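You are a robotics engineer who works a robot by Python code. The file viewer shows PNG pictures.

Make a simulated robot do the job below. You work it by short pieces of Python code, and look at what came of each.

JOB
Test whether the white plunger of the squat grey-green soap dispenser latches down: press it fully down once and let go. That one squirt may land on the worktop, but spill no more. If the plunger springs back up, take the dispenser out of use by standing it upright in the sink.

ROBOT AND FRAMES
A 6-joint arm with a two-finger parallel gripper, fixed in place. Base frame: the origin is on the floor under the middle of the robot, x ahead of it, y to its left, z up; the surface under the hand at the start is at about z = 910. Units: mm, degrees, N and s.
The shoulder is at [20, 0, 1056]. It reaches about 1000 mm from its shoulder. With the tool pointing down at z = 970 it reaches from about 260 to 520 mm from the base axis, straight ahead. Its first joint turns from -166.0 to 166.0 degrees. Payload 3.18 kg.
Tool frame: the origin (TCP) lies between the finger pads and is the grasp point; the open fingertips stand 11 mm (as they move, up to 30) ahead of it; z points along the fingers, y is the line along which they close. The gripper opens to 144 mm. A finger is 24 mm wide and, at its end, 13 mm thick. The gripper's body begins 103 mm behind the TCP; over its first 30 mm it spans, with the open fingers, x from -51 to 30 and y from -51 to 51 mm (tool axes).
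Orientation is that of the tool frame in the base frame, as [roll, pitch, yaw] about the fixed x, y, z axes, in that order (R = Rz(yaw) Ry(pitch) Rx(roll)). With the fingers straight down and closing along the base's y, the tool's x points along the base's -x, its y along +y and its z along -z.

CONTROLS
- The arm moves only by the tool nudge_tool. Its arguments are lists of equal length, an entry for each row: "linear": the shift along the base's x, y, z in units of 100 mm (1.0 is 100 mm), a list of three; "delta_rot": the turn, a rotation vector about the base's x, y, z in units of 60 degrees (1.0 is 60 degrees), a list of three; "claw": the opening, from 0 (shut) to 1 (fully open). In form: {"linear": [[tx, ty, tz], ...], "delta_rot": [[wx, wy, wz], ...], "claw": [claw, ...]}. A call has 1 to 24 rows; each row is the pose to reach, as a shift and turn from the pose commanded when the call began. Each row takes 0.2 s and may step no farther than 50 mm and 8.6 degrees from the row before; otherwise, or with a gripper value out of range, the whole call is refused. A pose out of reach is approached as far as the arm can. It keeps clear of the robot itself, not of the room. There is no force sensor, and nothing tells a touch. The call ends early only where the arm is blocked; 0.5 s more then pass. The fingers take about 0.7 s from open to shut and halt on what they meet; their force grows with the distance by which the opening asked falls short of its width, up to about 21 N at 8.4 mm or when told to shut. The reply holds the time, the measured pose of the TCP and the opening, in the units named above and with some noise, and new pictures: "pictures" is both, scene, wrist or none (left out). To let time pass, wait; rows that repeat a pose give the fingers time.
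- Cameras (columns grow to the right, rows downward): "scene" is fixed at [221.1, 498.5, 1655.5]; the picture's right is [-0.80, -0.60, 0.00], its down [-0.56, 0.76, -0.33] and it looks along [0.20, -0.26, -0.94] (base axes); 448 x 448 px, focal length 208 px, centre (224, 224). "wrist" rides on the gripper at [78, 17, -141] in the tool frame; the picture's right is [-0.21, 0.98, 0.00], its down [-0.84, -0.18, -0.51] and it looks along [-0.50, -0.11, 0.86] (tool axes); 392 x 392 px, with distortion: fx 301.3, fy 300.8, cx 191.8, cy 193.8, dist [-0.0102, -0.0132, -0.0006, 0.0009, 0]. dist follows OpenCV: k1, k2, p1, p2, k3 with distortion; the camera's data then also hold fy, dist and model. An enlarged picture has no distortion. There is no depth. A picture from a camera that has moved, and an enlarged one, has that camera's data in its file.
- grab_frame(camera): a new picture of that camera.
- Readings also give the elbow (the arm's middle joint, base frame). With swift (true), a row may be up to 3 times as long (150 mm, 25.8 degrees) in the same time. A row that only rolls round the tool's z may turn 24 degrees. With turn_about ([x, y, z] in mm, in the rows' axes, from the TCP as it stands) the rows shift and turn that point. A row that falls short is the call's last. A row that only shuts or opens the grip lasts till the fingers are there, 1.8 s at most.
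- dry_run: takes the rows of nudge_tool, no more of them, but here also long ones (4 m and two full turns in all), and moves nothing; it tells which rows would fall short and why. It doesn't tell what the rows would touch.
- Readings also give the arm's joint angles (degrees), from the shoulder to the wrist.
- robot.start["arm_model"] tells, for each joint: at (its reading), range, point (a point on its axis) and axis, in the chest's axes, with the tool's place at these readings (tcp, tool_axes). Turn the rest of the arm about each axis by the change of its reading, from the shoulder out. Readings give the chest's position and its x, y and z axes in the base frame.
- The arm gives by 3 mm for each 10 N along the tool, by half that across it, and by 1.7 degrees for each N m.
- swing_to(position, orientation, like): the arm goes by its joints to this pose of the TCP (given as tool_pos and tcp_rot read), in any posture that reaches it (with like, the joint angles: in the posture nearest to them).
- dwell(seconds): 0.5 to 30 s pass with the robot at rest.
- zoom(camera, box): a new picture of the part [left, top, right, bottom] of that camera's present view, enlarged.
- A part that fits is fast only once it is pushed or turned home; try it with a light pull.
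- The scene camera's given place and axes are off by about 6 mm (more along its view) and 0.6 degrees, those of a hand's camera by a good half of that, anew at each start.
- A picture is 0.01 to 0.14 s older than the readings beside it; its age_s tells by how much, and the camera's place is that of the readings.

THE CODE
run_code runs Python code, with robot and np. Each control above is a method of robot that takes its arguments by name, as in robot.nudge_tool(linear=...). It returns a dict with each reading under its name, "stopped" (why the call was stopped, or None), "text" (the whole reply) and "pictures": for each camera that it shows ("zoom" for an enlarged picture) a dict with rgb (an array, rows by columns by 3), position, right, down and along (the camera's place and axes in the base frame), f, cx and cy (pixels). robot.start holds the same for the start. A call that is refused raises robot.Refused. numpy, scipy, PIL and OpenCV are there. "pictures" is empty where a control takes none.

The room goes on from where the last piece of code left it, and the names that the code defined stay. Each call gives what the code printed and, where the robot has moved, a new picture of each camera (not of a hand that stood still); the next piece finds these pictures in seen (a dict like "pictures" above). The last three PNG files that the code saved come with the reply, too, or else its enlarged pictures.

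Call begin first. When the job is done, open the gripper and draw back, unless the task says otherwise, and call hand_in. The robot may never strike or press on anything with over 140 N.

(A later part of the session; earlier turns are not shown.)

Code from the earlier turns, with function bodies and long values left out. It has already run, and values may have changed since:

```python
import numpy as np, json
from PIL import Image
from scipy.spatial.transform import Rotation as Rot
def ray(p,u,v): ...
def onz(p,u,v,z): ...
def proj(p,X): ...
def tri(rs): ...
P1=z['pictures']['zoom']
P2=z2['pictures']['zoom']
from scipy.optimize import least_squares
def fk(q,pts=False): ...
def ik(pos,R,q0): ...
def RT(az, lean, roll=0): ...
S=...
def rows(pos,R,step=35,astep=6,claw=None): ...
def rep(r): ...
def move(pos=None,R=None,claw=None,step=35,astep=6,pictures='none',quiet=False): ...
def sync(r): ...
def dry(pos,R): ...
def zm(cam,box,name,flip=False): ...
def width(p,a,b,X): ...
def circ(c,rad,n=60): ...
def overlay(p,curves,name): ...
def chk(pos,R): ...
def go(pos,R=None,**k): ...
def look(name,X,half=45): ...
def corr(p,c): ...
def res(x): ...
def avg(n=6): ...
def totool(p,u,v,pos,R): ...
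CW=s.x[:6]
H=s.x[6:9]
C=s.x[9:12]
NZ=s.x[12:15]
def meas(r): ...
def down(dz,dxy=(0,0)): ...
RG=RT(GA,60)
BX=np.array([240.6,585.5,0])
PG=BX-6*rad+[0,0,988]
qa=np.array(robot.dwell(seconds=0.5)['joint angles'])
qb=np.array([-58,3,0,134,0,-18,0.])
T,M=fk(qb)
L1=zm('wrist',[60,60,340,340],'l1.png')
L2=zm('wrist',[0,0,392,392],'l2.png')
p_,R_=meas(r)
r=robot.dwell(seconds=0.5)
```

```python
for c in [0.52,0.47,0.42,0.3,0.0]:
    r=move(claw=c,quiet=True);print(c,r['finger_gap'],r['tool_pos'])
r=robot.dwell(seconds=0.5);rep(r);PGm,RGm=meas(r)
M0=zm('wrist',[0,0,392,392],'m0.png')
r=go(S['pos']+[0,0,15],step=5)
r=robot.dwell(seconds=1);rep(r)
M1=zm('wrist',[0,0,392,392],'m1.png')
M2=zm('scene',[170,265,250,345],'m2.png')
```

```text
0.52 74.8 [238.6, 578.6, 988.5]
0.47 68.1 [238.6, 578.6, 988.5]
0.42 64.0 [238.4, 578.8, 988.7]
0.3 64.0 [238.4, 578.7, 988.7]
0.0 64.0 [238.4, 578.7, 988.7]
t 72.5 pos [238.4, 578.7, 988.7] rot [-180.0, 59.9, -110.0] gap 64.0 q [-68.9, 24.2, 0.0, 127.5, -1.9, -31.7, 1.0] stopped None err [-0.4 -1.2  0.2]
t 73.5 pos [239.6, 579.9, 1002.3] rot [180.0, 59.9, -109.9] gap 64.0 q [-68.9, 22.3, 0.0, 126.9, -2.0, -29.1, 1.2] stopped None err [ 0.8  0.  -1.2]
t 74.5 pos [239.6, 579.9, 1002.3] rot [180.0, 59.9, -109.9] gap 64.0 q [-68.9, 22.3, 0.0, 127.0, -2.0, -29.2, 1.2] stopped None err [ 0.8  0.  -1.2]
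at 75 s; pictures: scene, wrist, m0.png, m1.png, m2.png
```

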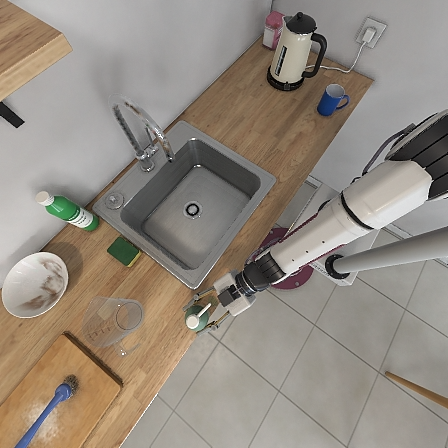

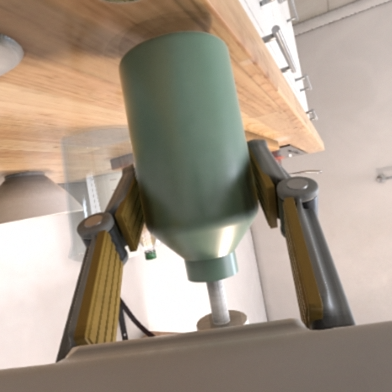

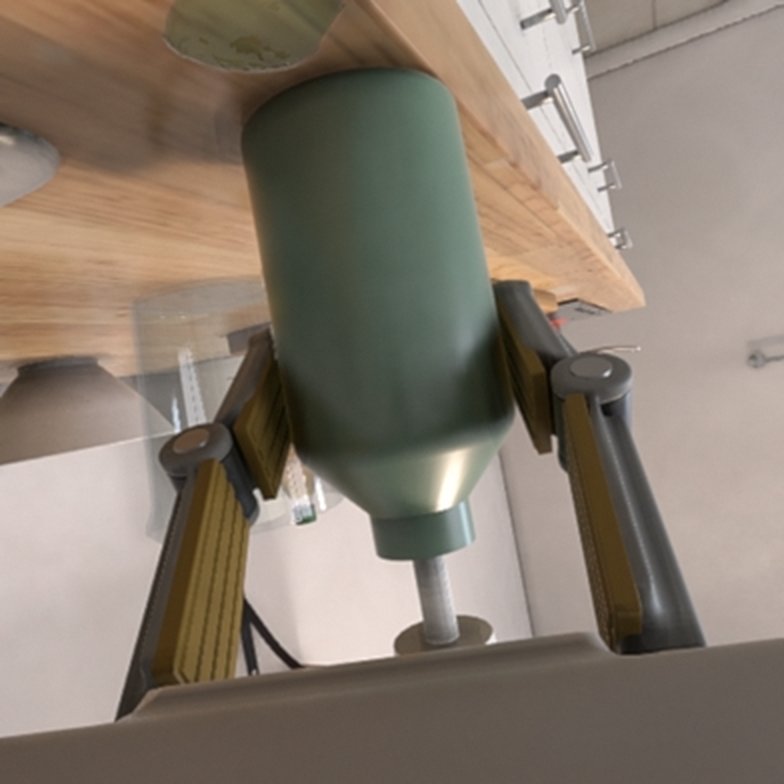

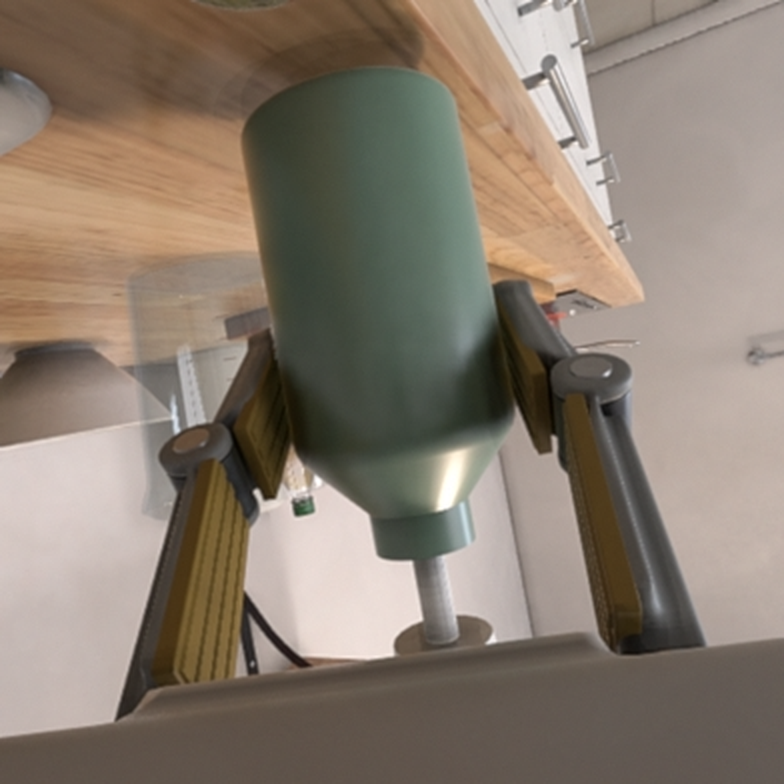

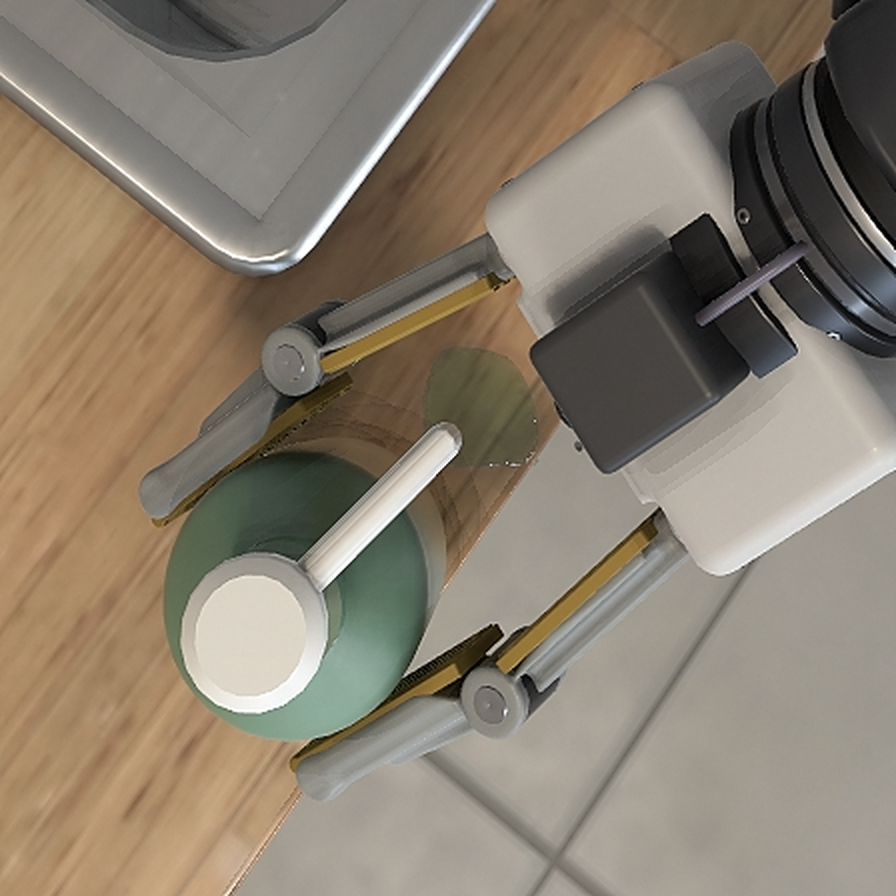

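```python
pairs=[(P1,199,247,H),(P2,240,256,np.array([554.5,275.3,735])),(P2,143,160,np.array([747,273.3,916])),(P1,302,143,NZ+[0,0,13])]
def rs(x): return np.r_[np.concatenate([(proj(corr(p,x),X)-[u,v])/p['f']*800/2 for p,u,v,X in pairs]),x[:3]/8,x[3:]/0.6]
CS=least_squares(rs,np.zeros(6)).x;print(CS,rs(CS))
o,d=ray(corr(P2,CS),195,150);print('tap outlet',o+d*(273-o[1])/d[1])
go(S['pos']+[5,0,38],step=12)
go([350,500,1040],RT(70,60),step=20)
r=go([460,402,1035],RT(73,60),step=20,pictures='both')
N1=zm('scene',[110,100,310,300],'n1.png')
```

```text
[ 1.8  4.8 23.9 -0.6  0.8  0.7] [ 0.7 -0.1 -1.5 -1.   1.8  1.  -1.   0.1  0.2  0.6  3.  -1.   1.3  1.1]
tap outlet [ 571.4  273.  1094.1]
t 75.8 pos [244.7, 579.0, 1040.7] rot [180.0, 59.9, -109.9] gap 64.0 q [-68.1, 17.8, 0.0, 124.9, -4.2, -22.6, 3.0] stopped None err [ 0.9 -0.9 -0.8]
t 77.7 pos [349.7, 499.7, 1039.2] rot [179.9, 59.9, -109.9] gap 64.0 q [-48.4, 16.7, 0.0, 127.3, -41.9, -28.6, 27.1] stopped None err [-0.3 -0.3 -0.8]
t 79.9 pos [459.8, 403.1, 1034.5] rot [-180.0, 60.2, -107.1] gap 64.0 q [-26.1, 21.1, 0.0, 121.1, -75.5, -40.7, 43.2] stopped None err [-0.2  1.1 -0.5]
at 80 s; pictures: scene, wrist, n1.png
```

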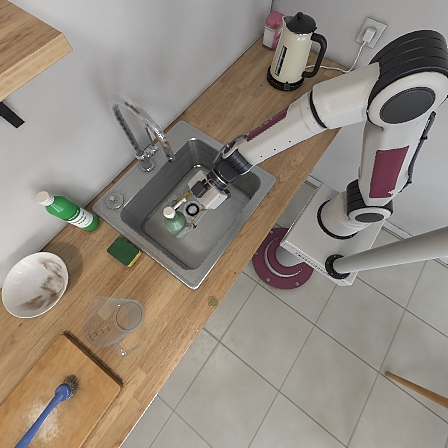

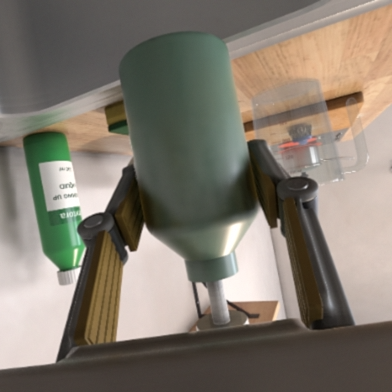

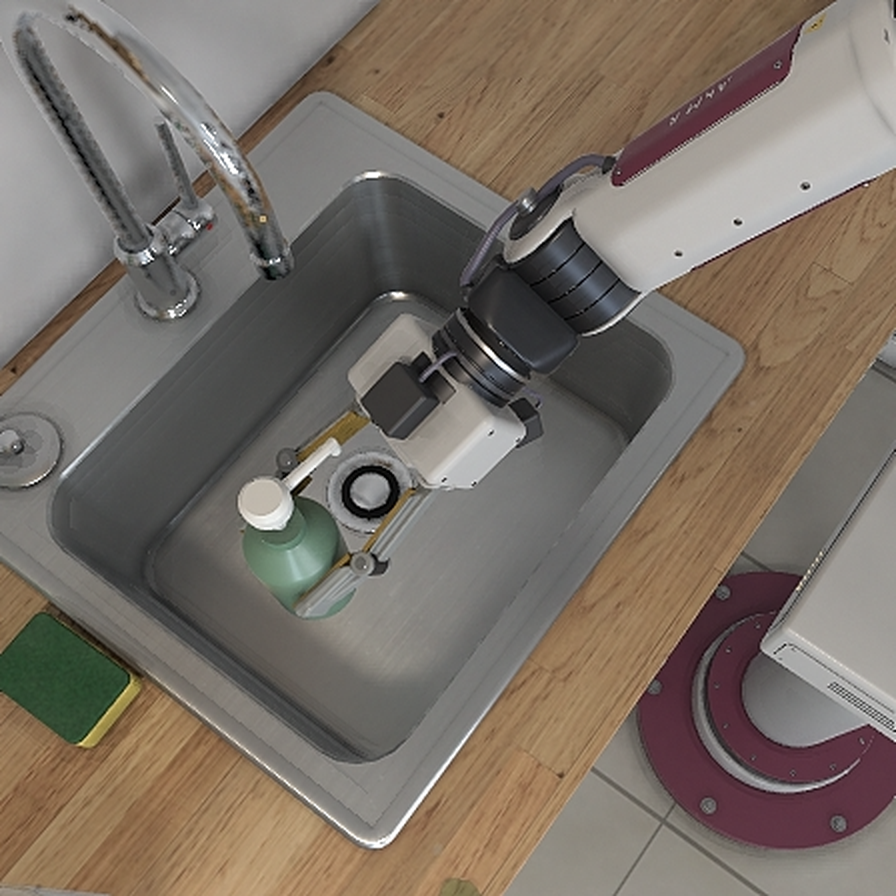

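```python
print(chk([492,395,805],RT(76,60)))
go([478,397,950],RT(75,60),step=15)
r=go([492,395,850],RT(76,60),step=12,pictures='both')
N2=zm('scene',[130,120,290,280],'n2.png')
N3=zm('wrist',[0,0,392,392],'n3.png')
```

```text
every row is in reach
t 81.6 pos [477.7, 397.2, 950.9] rot [-180.0, 60.3, -105.3] gap 64.0 q [-23.7, 33.0, 0.0, 119.9, -69.0, -46.2, 29.4] stopped None err [-0.3  0.2  0.9]
t 83.8 pos [492.1, 396.3, 851.5] rot [179.9, 60.1, -104.2] gap 64.0 q [-22.5, 47.4, 0.0, 115.7, -63.2, -51.1, 17.4] stopped None err [0.1 1.3 1.5]
at 84 s; pictures: scene, wrist, n2.png, n3.png
```

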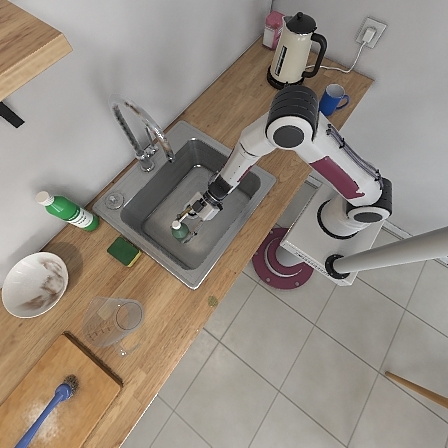

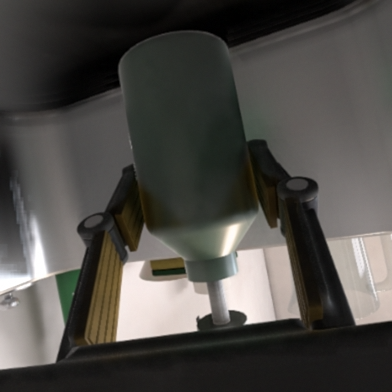

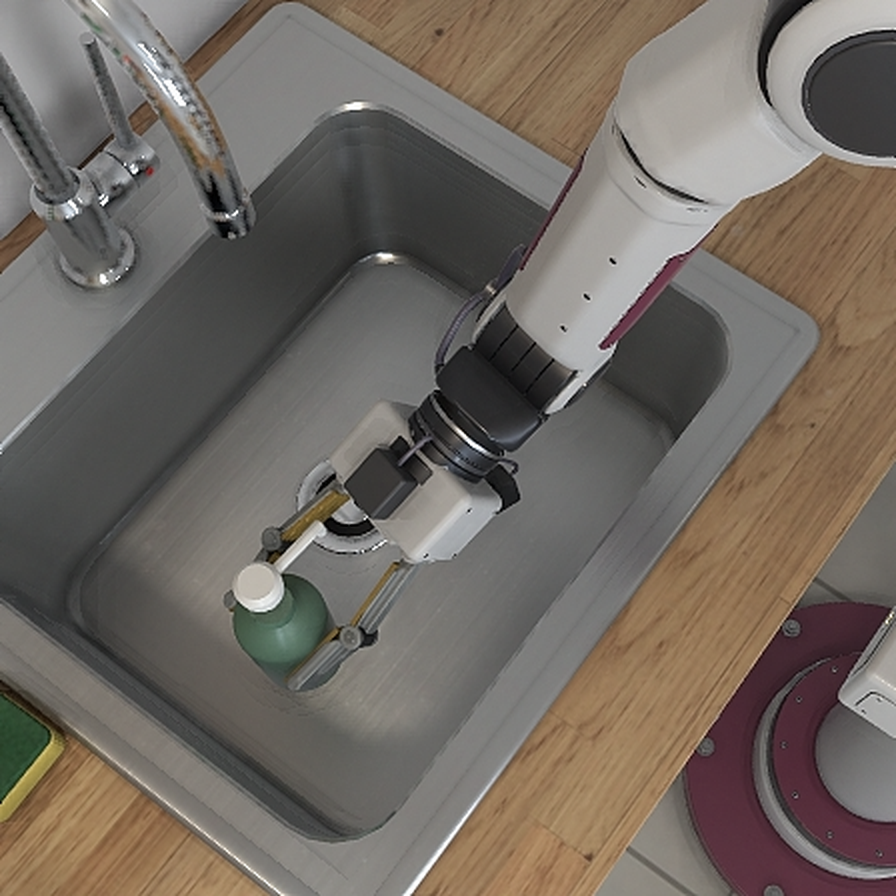

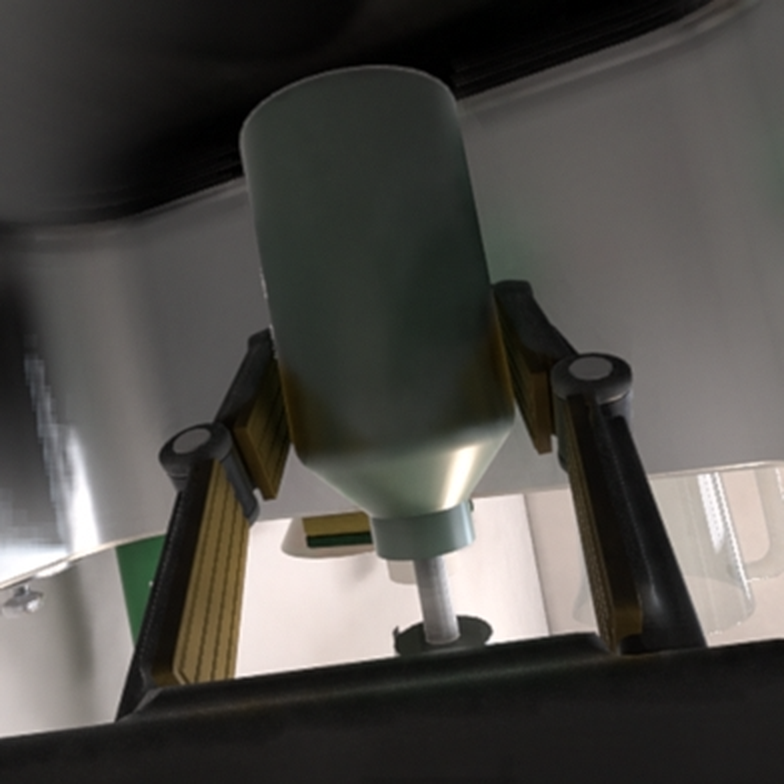

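```python
r=move(S['pos']+[0,0,-18],step=5)
zs=[]
for i in range(16):
    move(S['pos']+[0,0,-2],quiet=True);r=robot.dwell(seconds=0.5)
    lag=r['tool_pos'][2]-S['pos'][2];zs.append(lag)
    print(round(S['pos'][2],1),r['tool_pos'],'lag %.1f'%lag,r['tcp_rot'],r['finger_gap'])
    if lag>2.6: break
N4=zm('wrist',[0,0,392,392],'n4.png')
N5=zm('scene',[155,195,225,265],'n5.png')
```

```text
t 85.2 pos [492.7, 394.7, 831.4] rot [179.8, 59.9, -104.3] gap 64.0 q [-22.4, 50.0, 0.0, 115.1, -61.9, -52.0, 15.2] stopped None err [ 0.7 -0.3 -0.6]
830.0 [492.8, 396.1, 828.6] lag -1.4 [179.8, 59.9, -104.3] 64.0
828.0 [491.0, 395.0, 826.9] lag -1.1 [179.9, 59.9, -104.3] 64.0
826.0 [491.8, 395.2, 824.8] lag -1.2 [179.9, 59.9, -104.3] 64.0
824.0 [493.4, 395.6, 824.4] lag 0.4 [179.9, 59.9, -104.3] 64.0
822.0 [492.6, 395.3, 822.1] lag 0.1 [179.9, 59.9, -104.3] 64.0
820.0 [492.6, 395.3, 820.5] lag 0.5 [179.9, 59.9, -104.3] 64.0
818.0 [492.4, 395.6, 820.1] lag 2.1 [179.9, 59.9, -104.3] 64.0
816.0 [492.4, 395.6, 820.1] lag 4.1 [179.9, 59.9, -104.3] 64.0
at 94 s; pictures: scene, wrist, n4.png, n5.png
```

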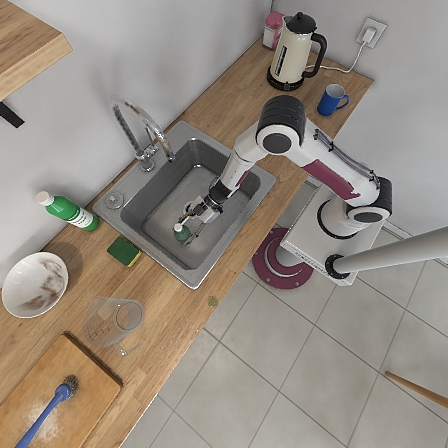

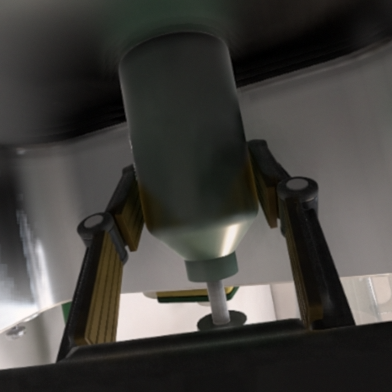

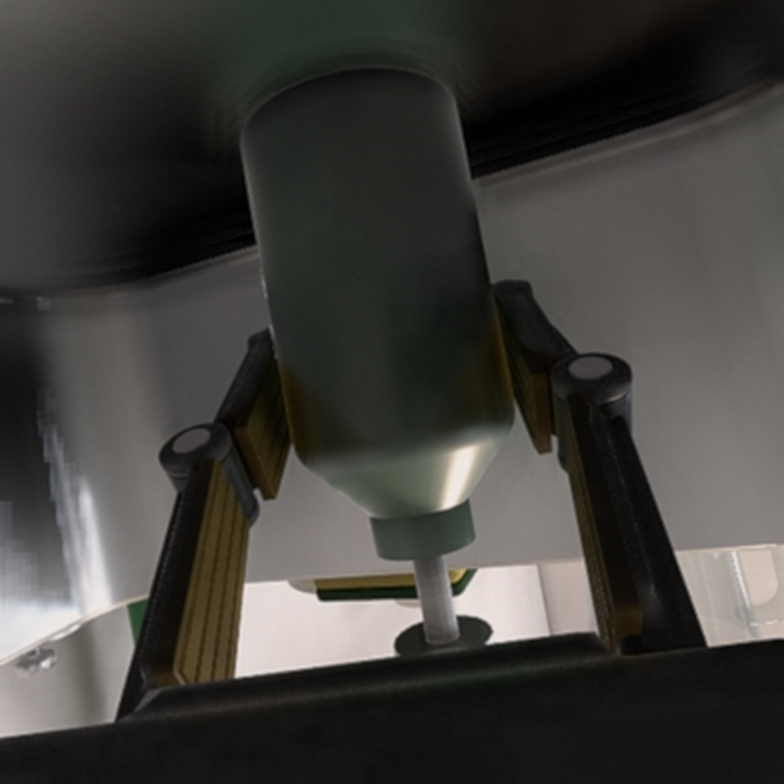

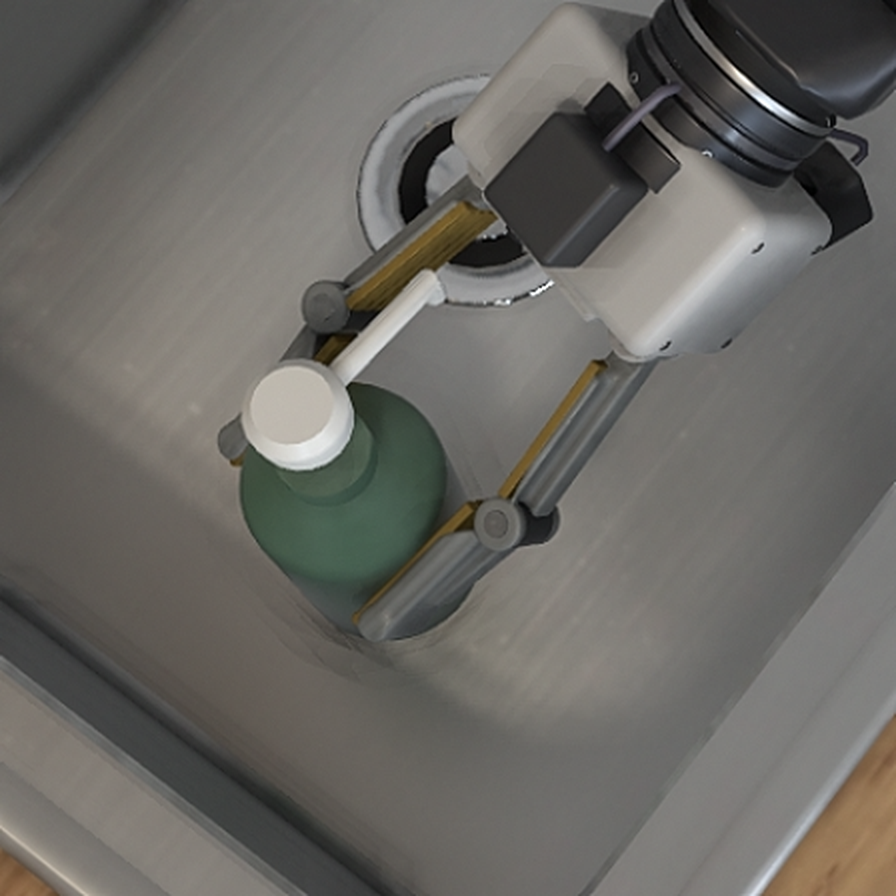

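```python
move(S['pos']+[0,0,3])
for c in [0.42,0.47,0.55,0.7,0.8]:
    r=move(claw=c,quiet=True);print(c,r['finger_gap'],r['tool_pos'])
robot.dwell(seconds=1)
O1=zm('wrist',[0,0,392,392],'o1.png')
r=go(S['pos']-75*S['R'][:,2],step=12,pictures='both')
O2=zm('wrist',[0,0,392,392],'o2.png')
O3=zm('scene',[155,185,235,265],'o3.png')
```

```text
t 94.1 pos [492.4, 395.6, 820.1] rot [179.9, 59.9, -104.3] gap 64.0 q [-22.5, 51.8, 0.0, 114.6, -61.0, -52.6, 13.8] stopped None err [0.4 0.6 1.1]
0.42 64.0 [492.5, 395.6, 820.1]
0.47 67.7 [492.7, 395.8, 820.6]
0.55 78.7 [492.2, 394.7, 818.3]
0.7 100.9 [492.2, 394.7, 818.2]
0.8 114.9 [492.2, 394.7, 818.2]
t 100.9 pos [477.3, 332.9, 855.8] rot [-180.0, 60.0, -103.8] gap 114.9 q [-15.2, 44.7, 0.0, 122.6, -68.5, -54.5, 13.7] stopped None err [ 1.   0.9 -0.7]
at 101 s; pictures: scene, wrist, o1.png, o2.png, o3.png
```

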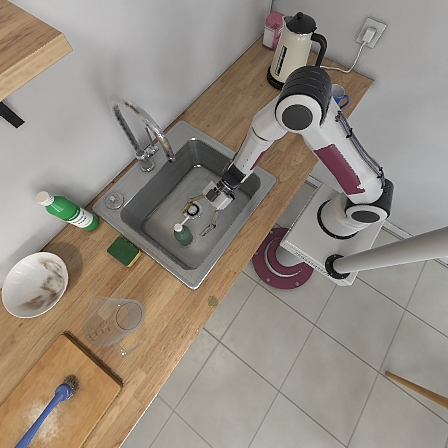

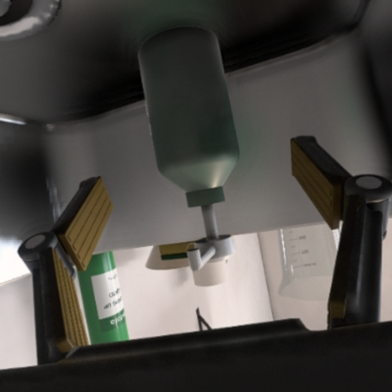

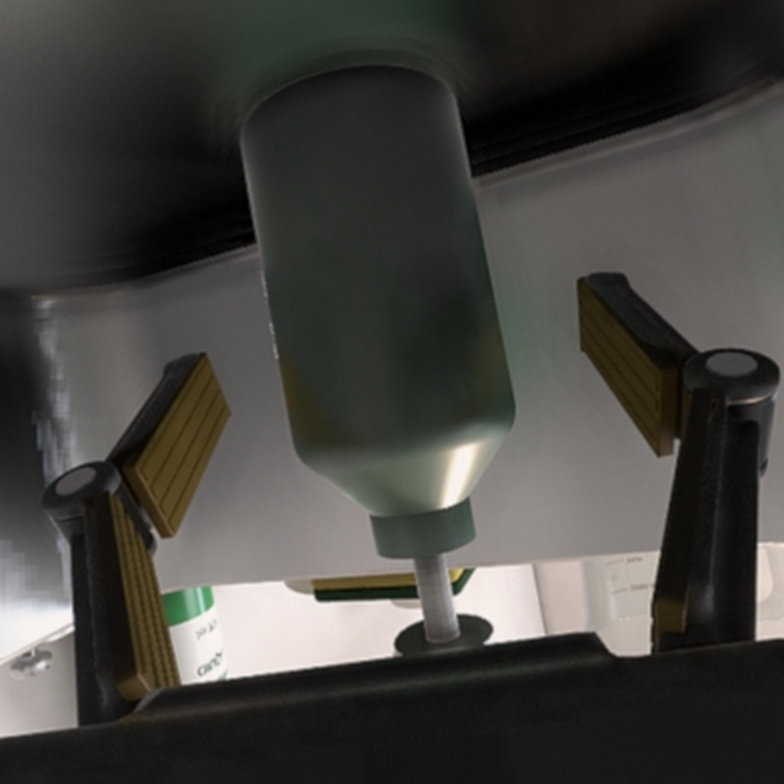

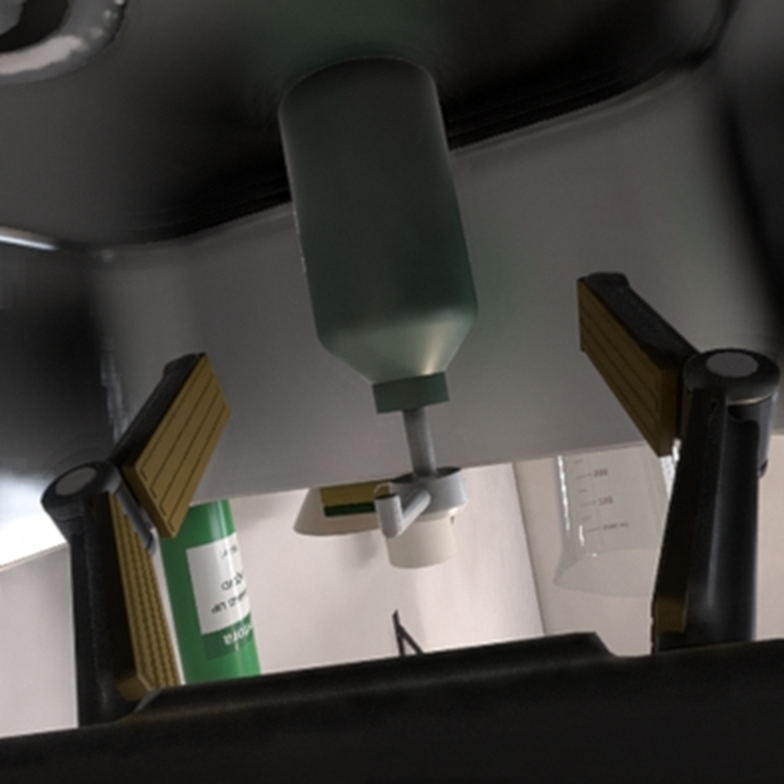

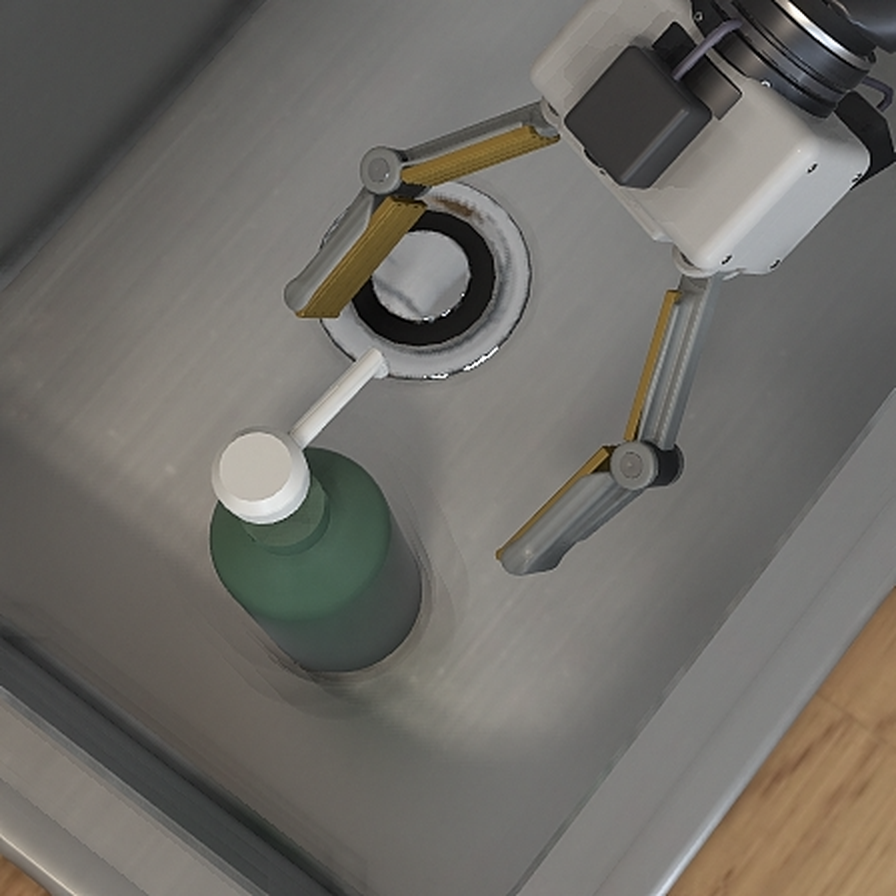

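```python
go([465,325,950],RT(74,60),step=15)
go([410,330,1080],RT(62,60),step=20)
move(claw=1)
r=robot.dwell(seconds=3)
Q1=zm('scene',[90,120,290,320],'q1.png')
Q2=zm('scene',[0,0,448,448],'q2.png')
print('head in scene (z=910)',onz(corr(O3,CS),257,467,910.5))
a=robot.start['pictures']['scene']['rgb'].astype(float);b=robot.grab_frame(camera='scene')['pictures']['scene']['rgb'].astype(float)
Image.fromarray(np.clip(np.abs(a-b)*3,0,255).astype(np.uint8)).resize((896,896)).save('diff.png')
```

```text
t 102.9 pos [465.6, 324.4, 949.9] rot [-179.9, 59.9, -105.8] gap 114.9 q [-15.1, 29.9, 0.0, 127.1, -73.9, -50.5, 25.7] stopped None err [ 0.6 -0.6 -0.1]
t 105.1 pos [408.2, 330.5, 1078.5] rot [-179.7, 59.8, -117.6] gap 114.9 q [-24.3, 3.8, 0.0, 136.3, -69.4, -34.5, 43.9] stopped None err [-1.8  0.5 -1.5]
t 105.8 pos [409.2, 329.3, 1079.3] rot [-179.6, 59.8, -117.5] gap 143.7 q [-24.2, 3.6, 0.0, 136.2, -69.6, -34.5, 44.2] stopped None err [-0.8 -0.7 -0.7]
head in scene (z=910) [487.9 400.5 910.5]
at 109 s; pictures: scene, wrist, q1.png, q2.png, diff.png
```

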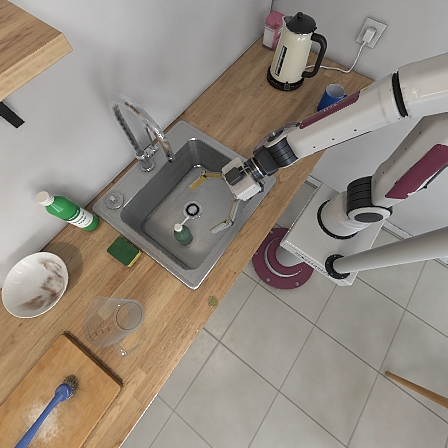

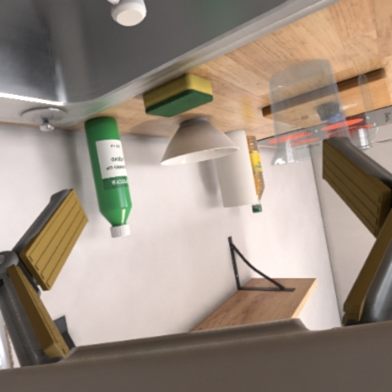

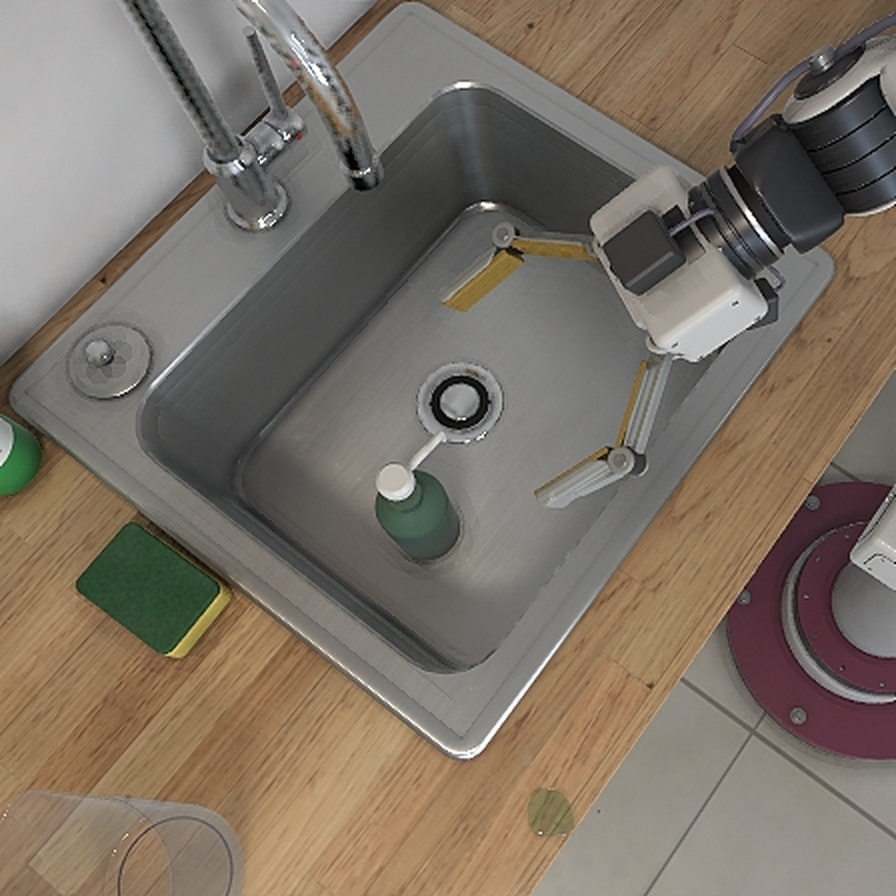

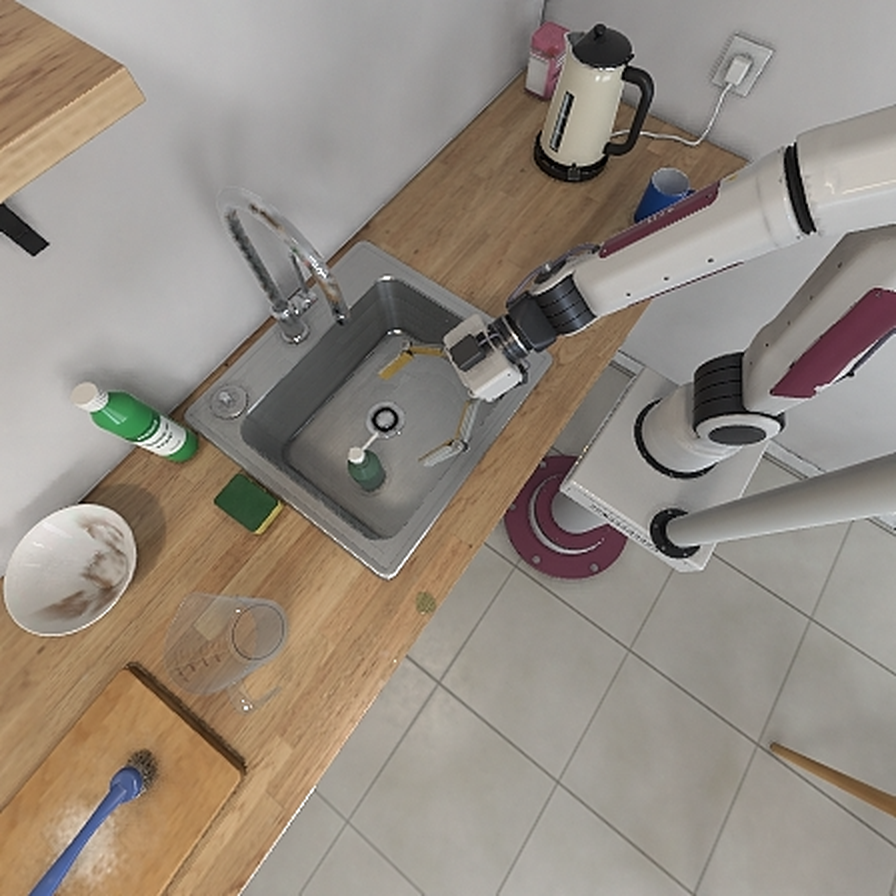

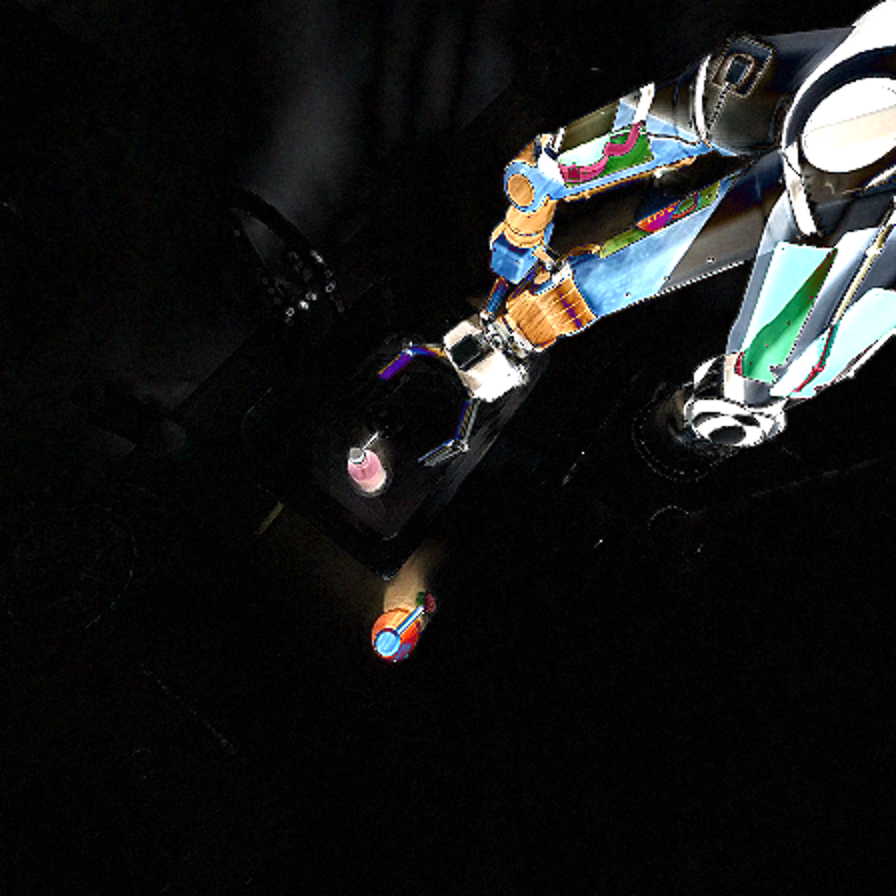

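Request:
hand_in()

```text
Handed in.
```

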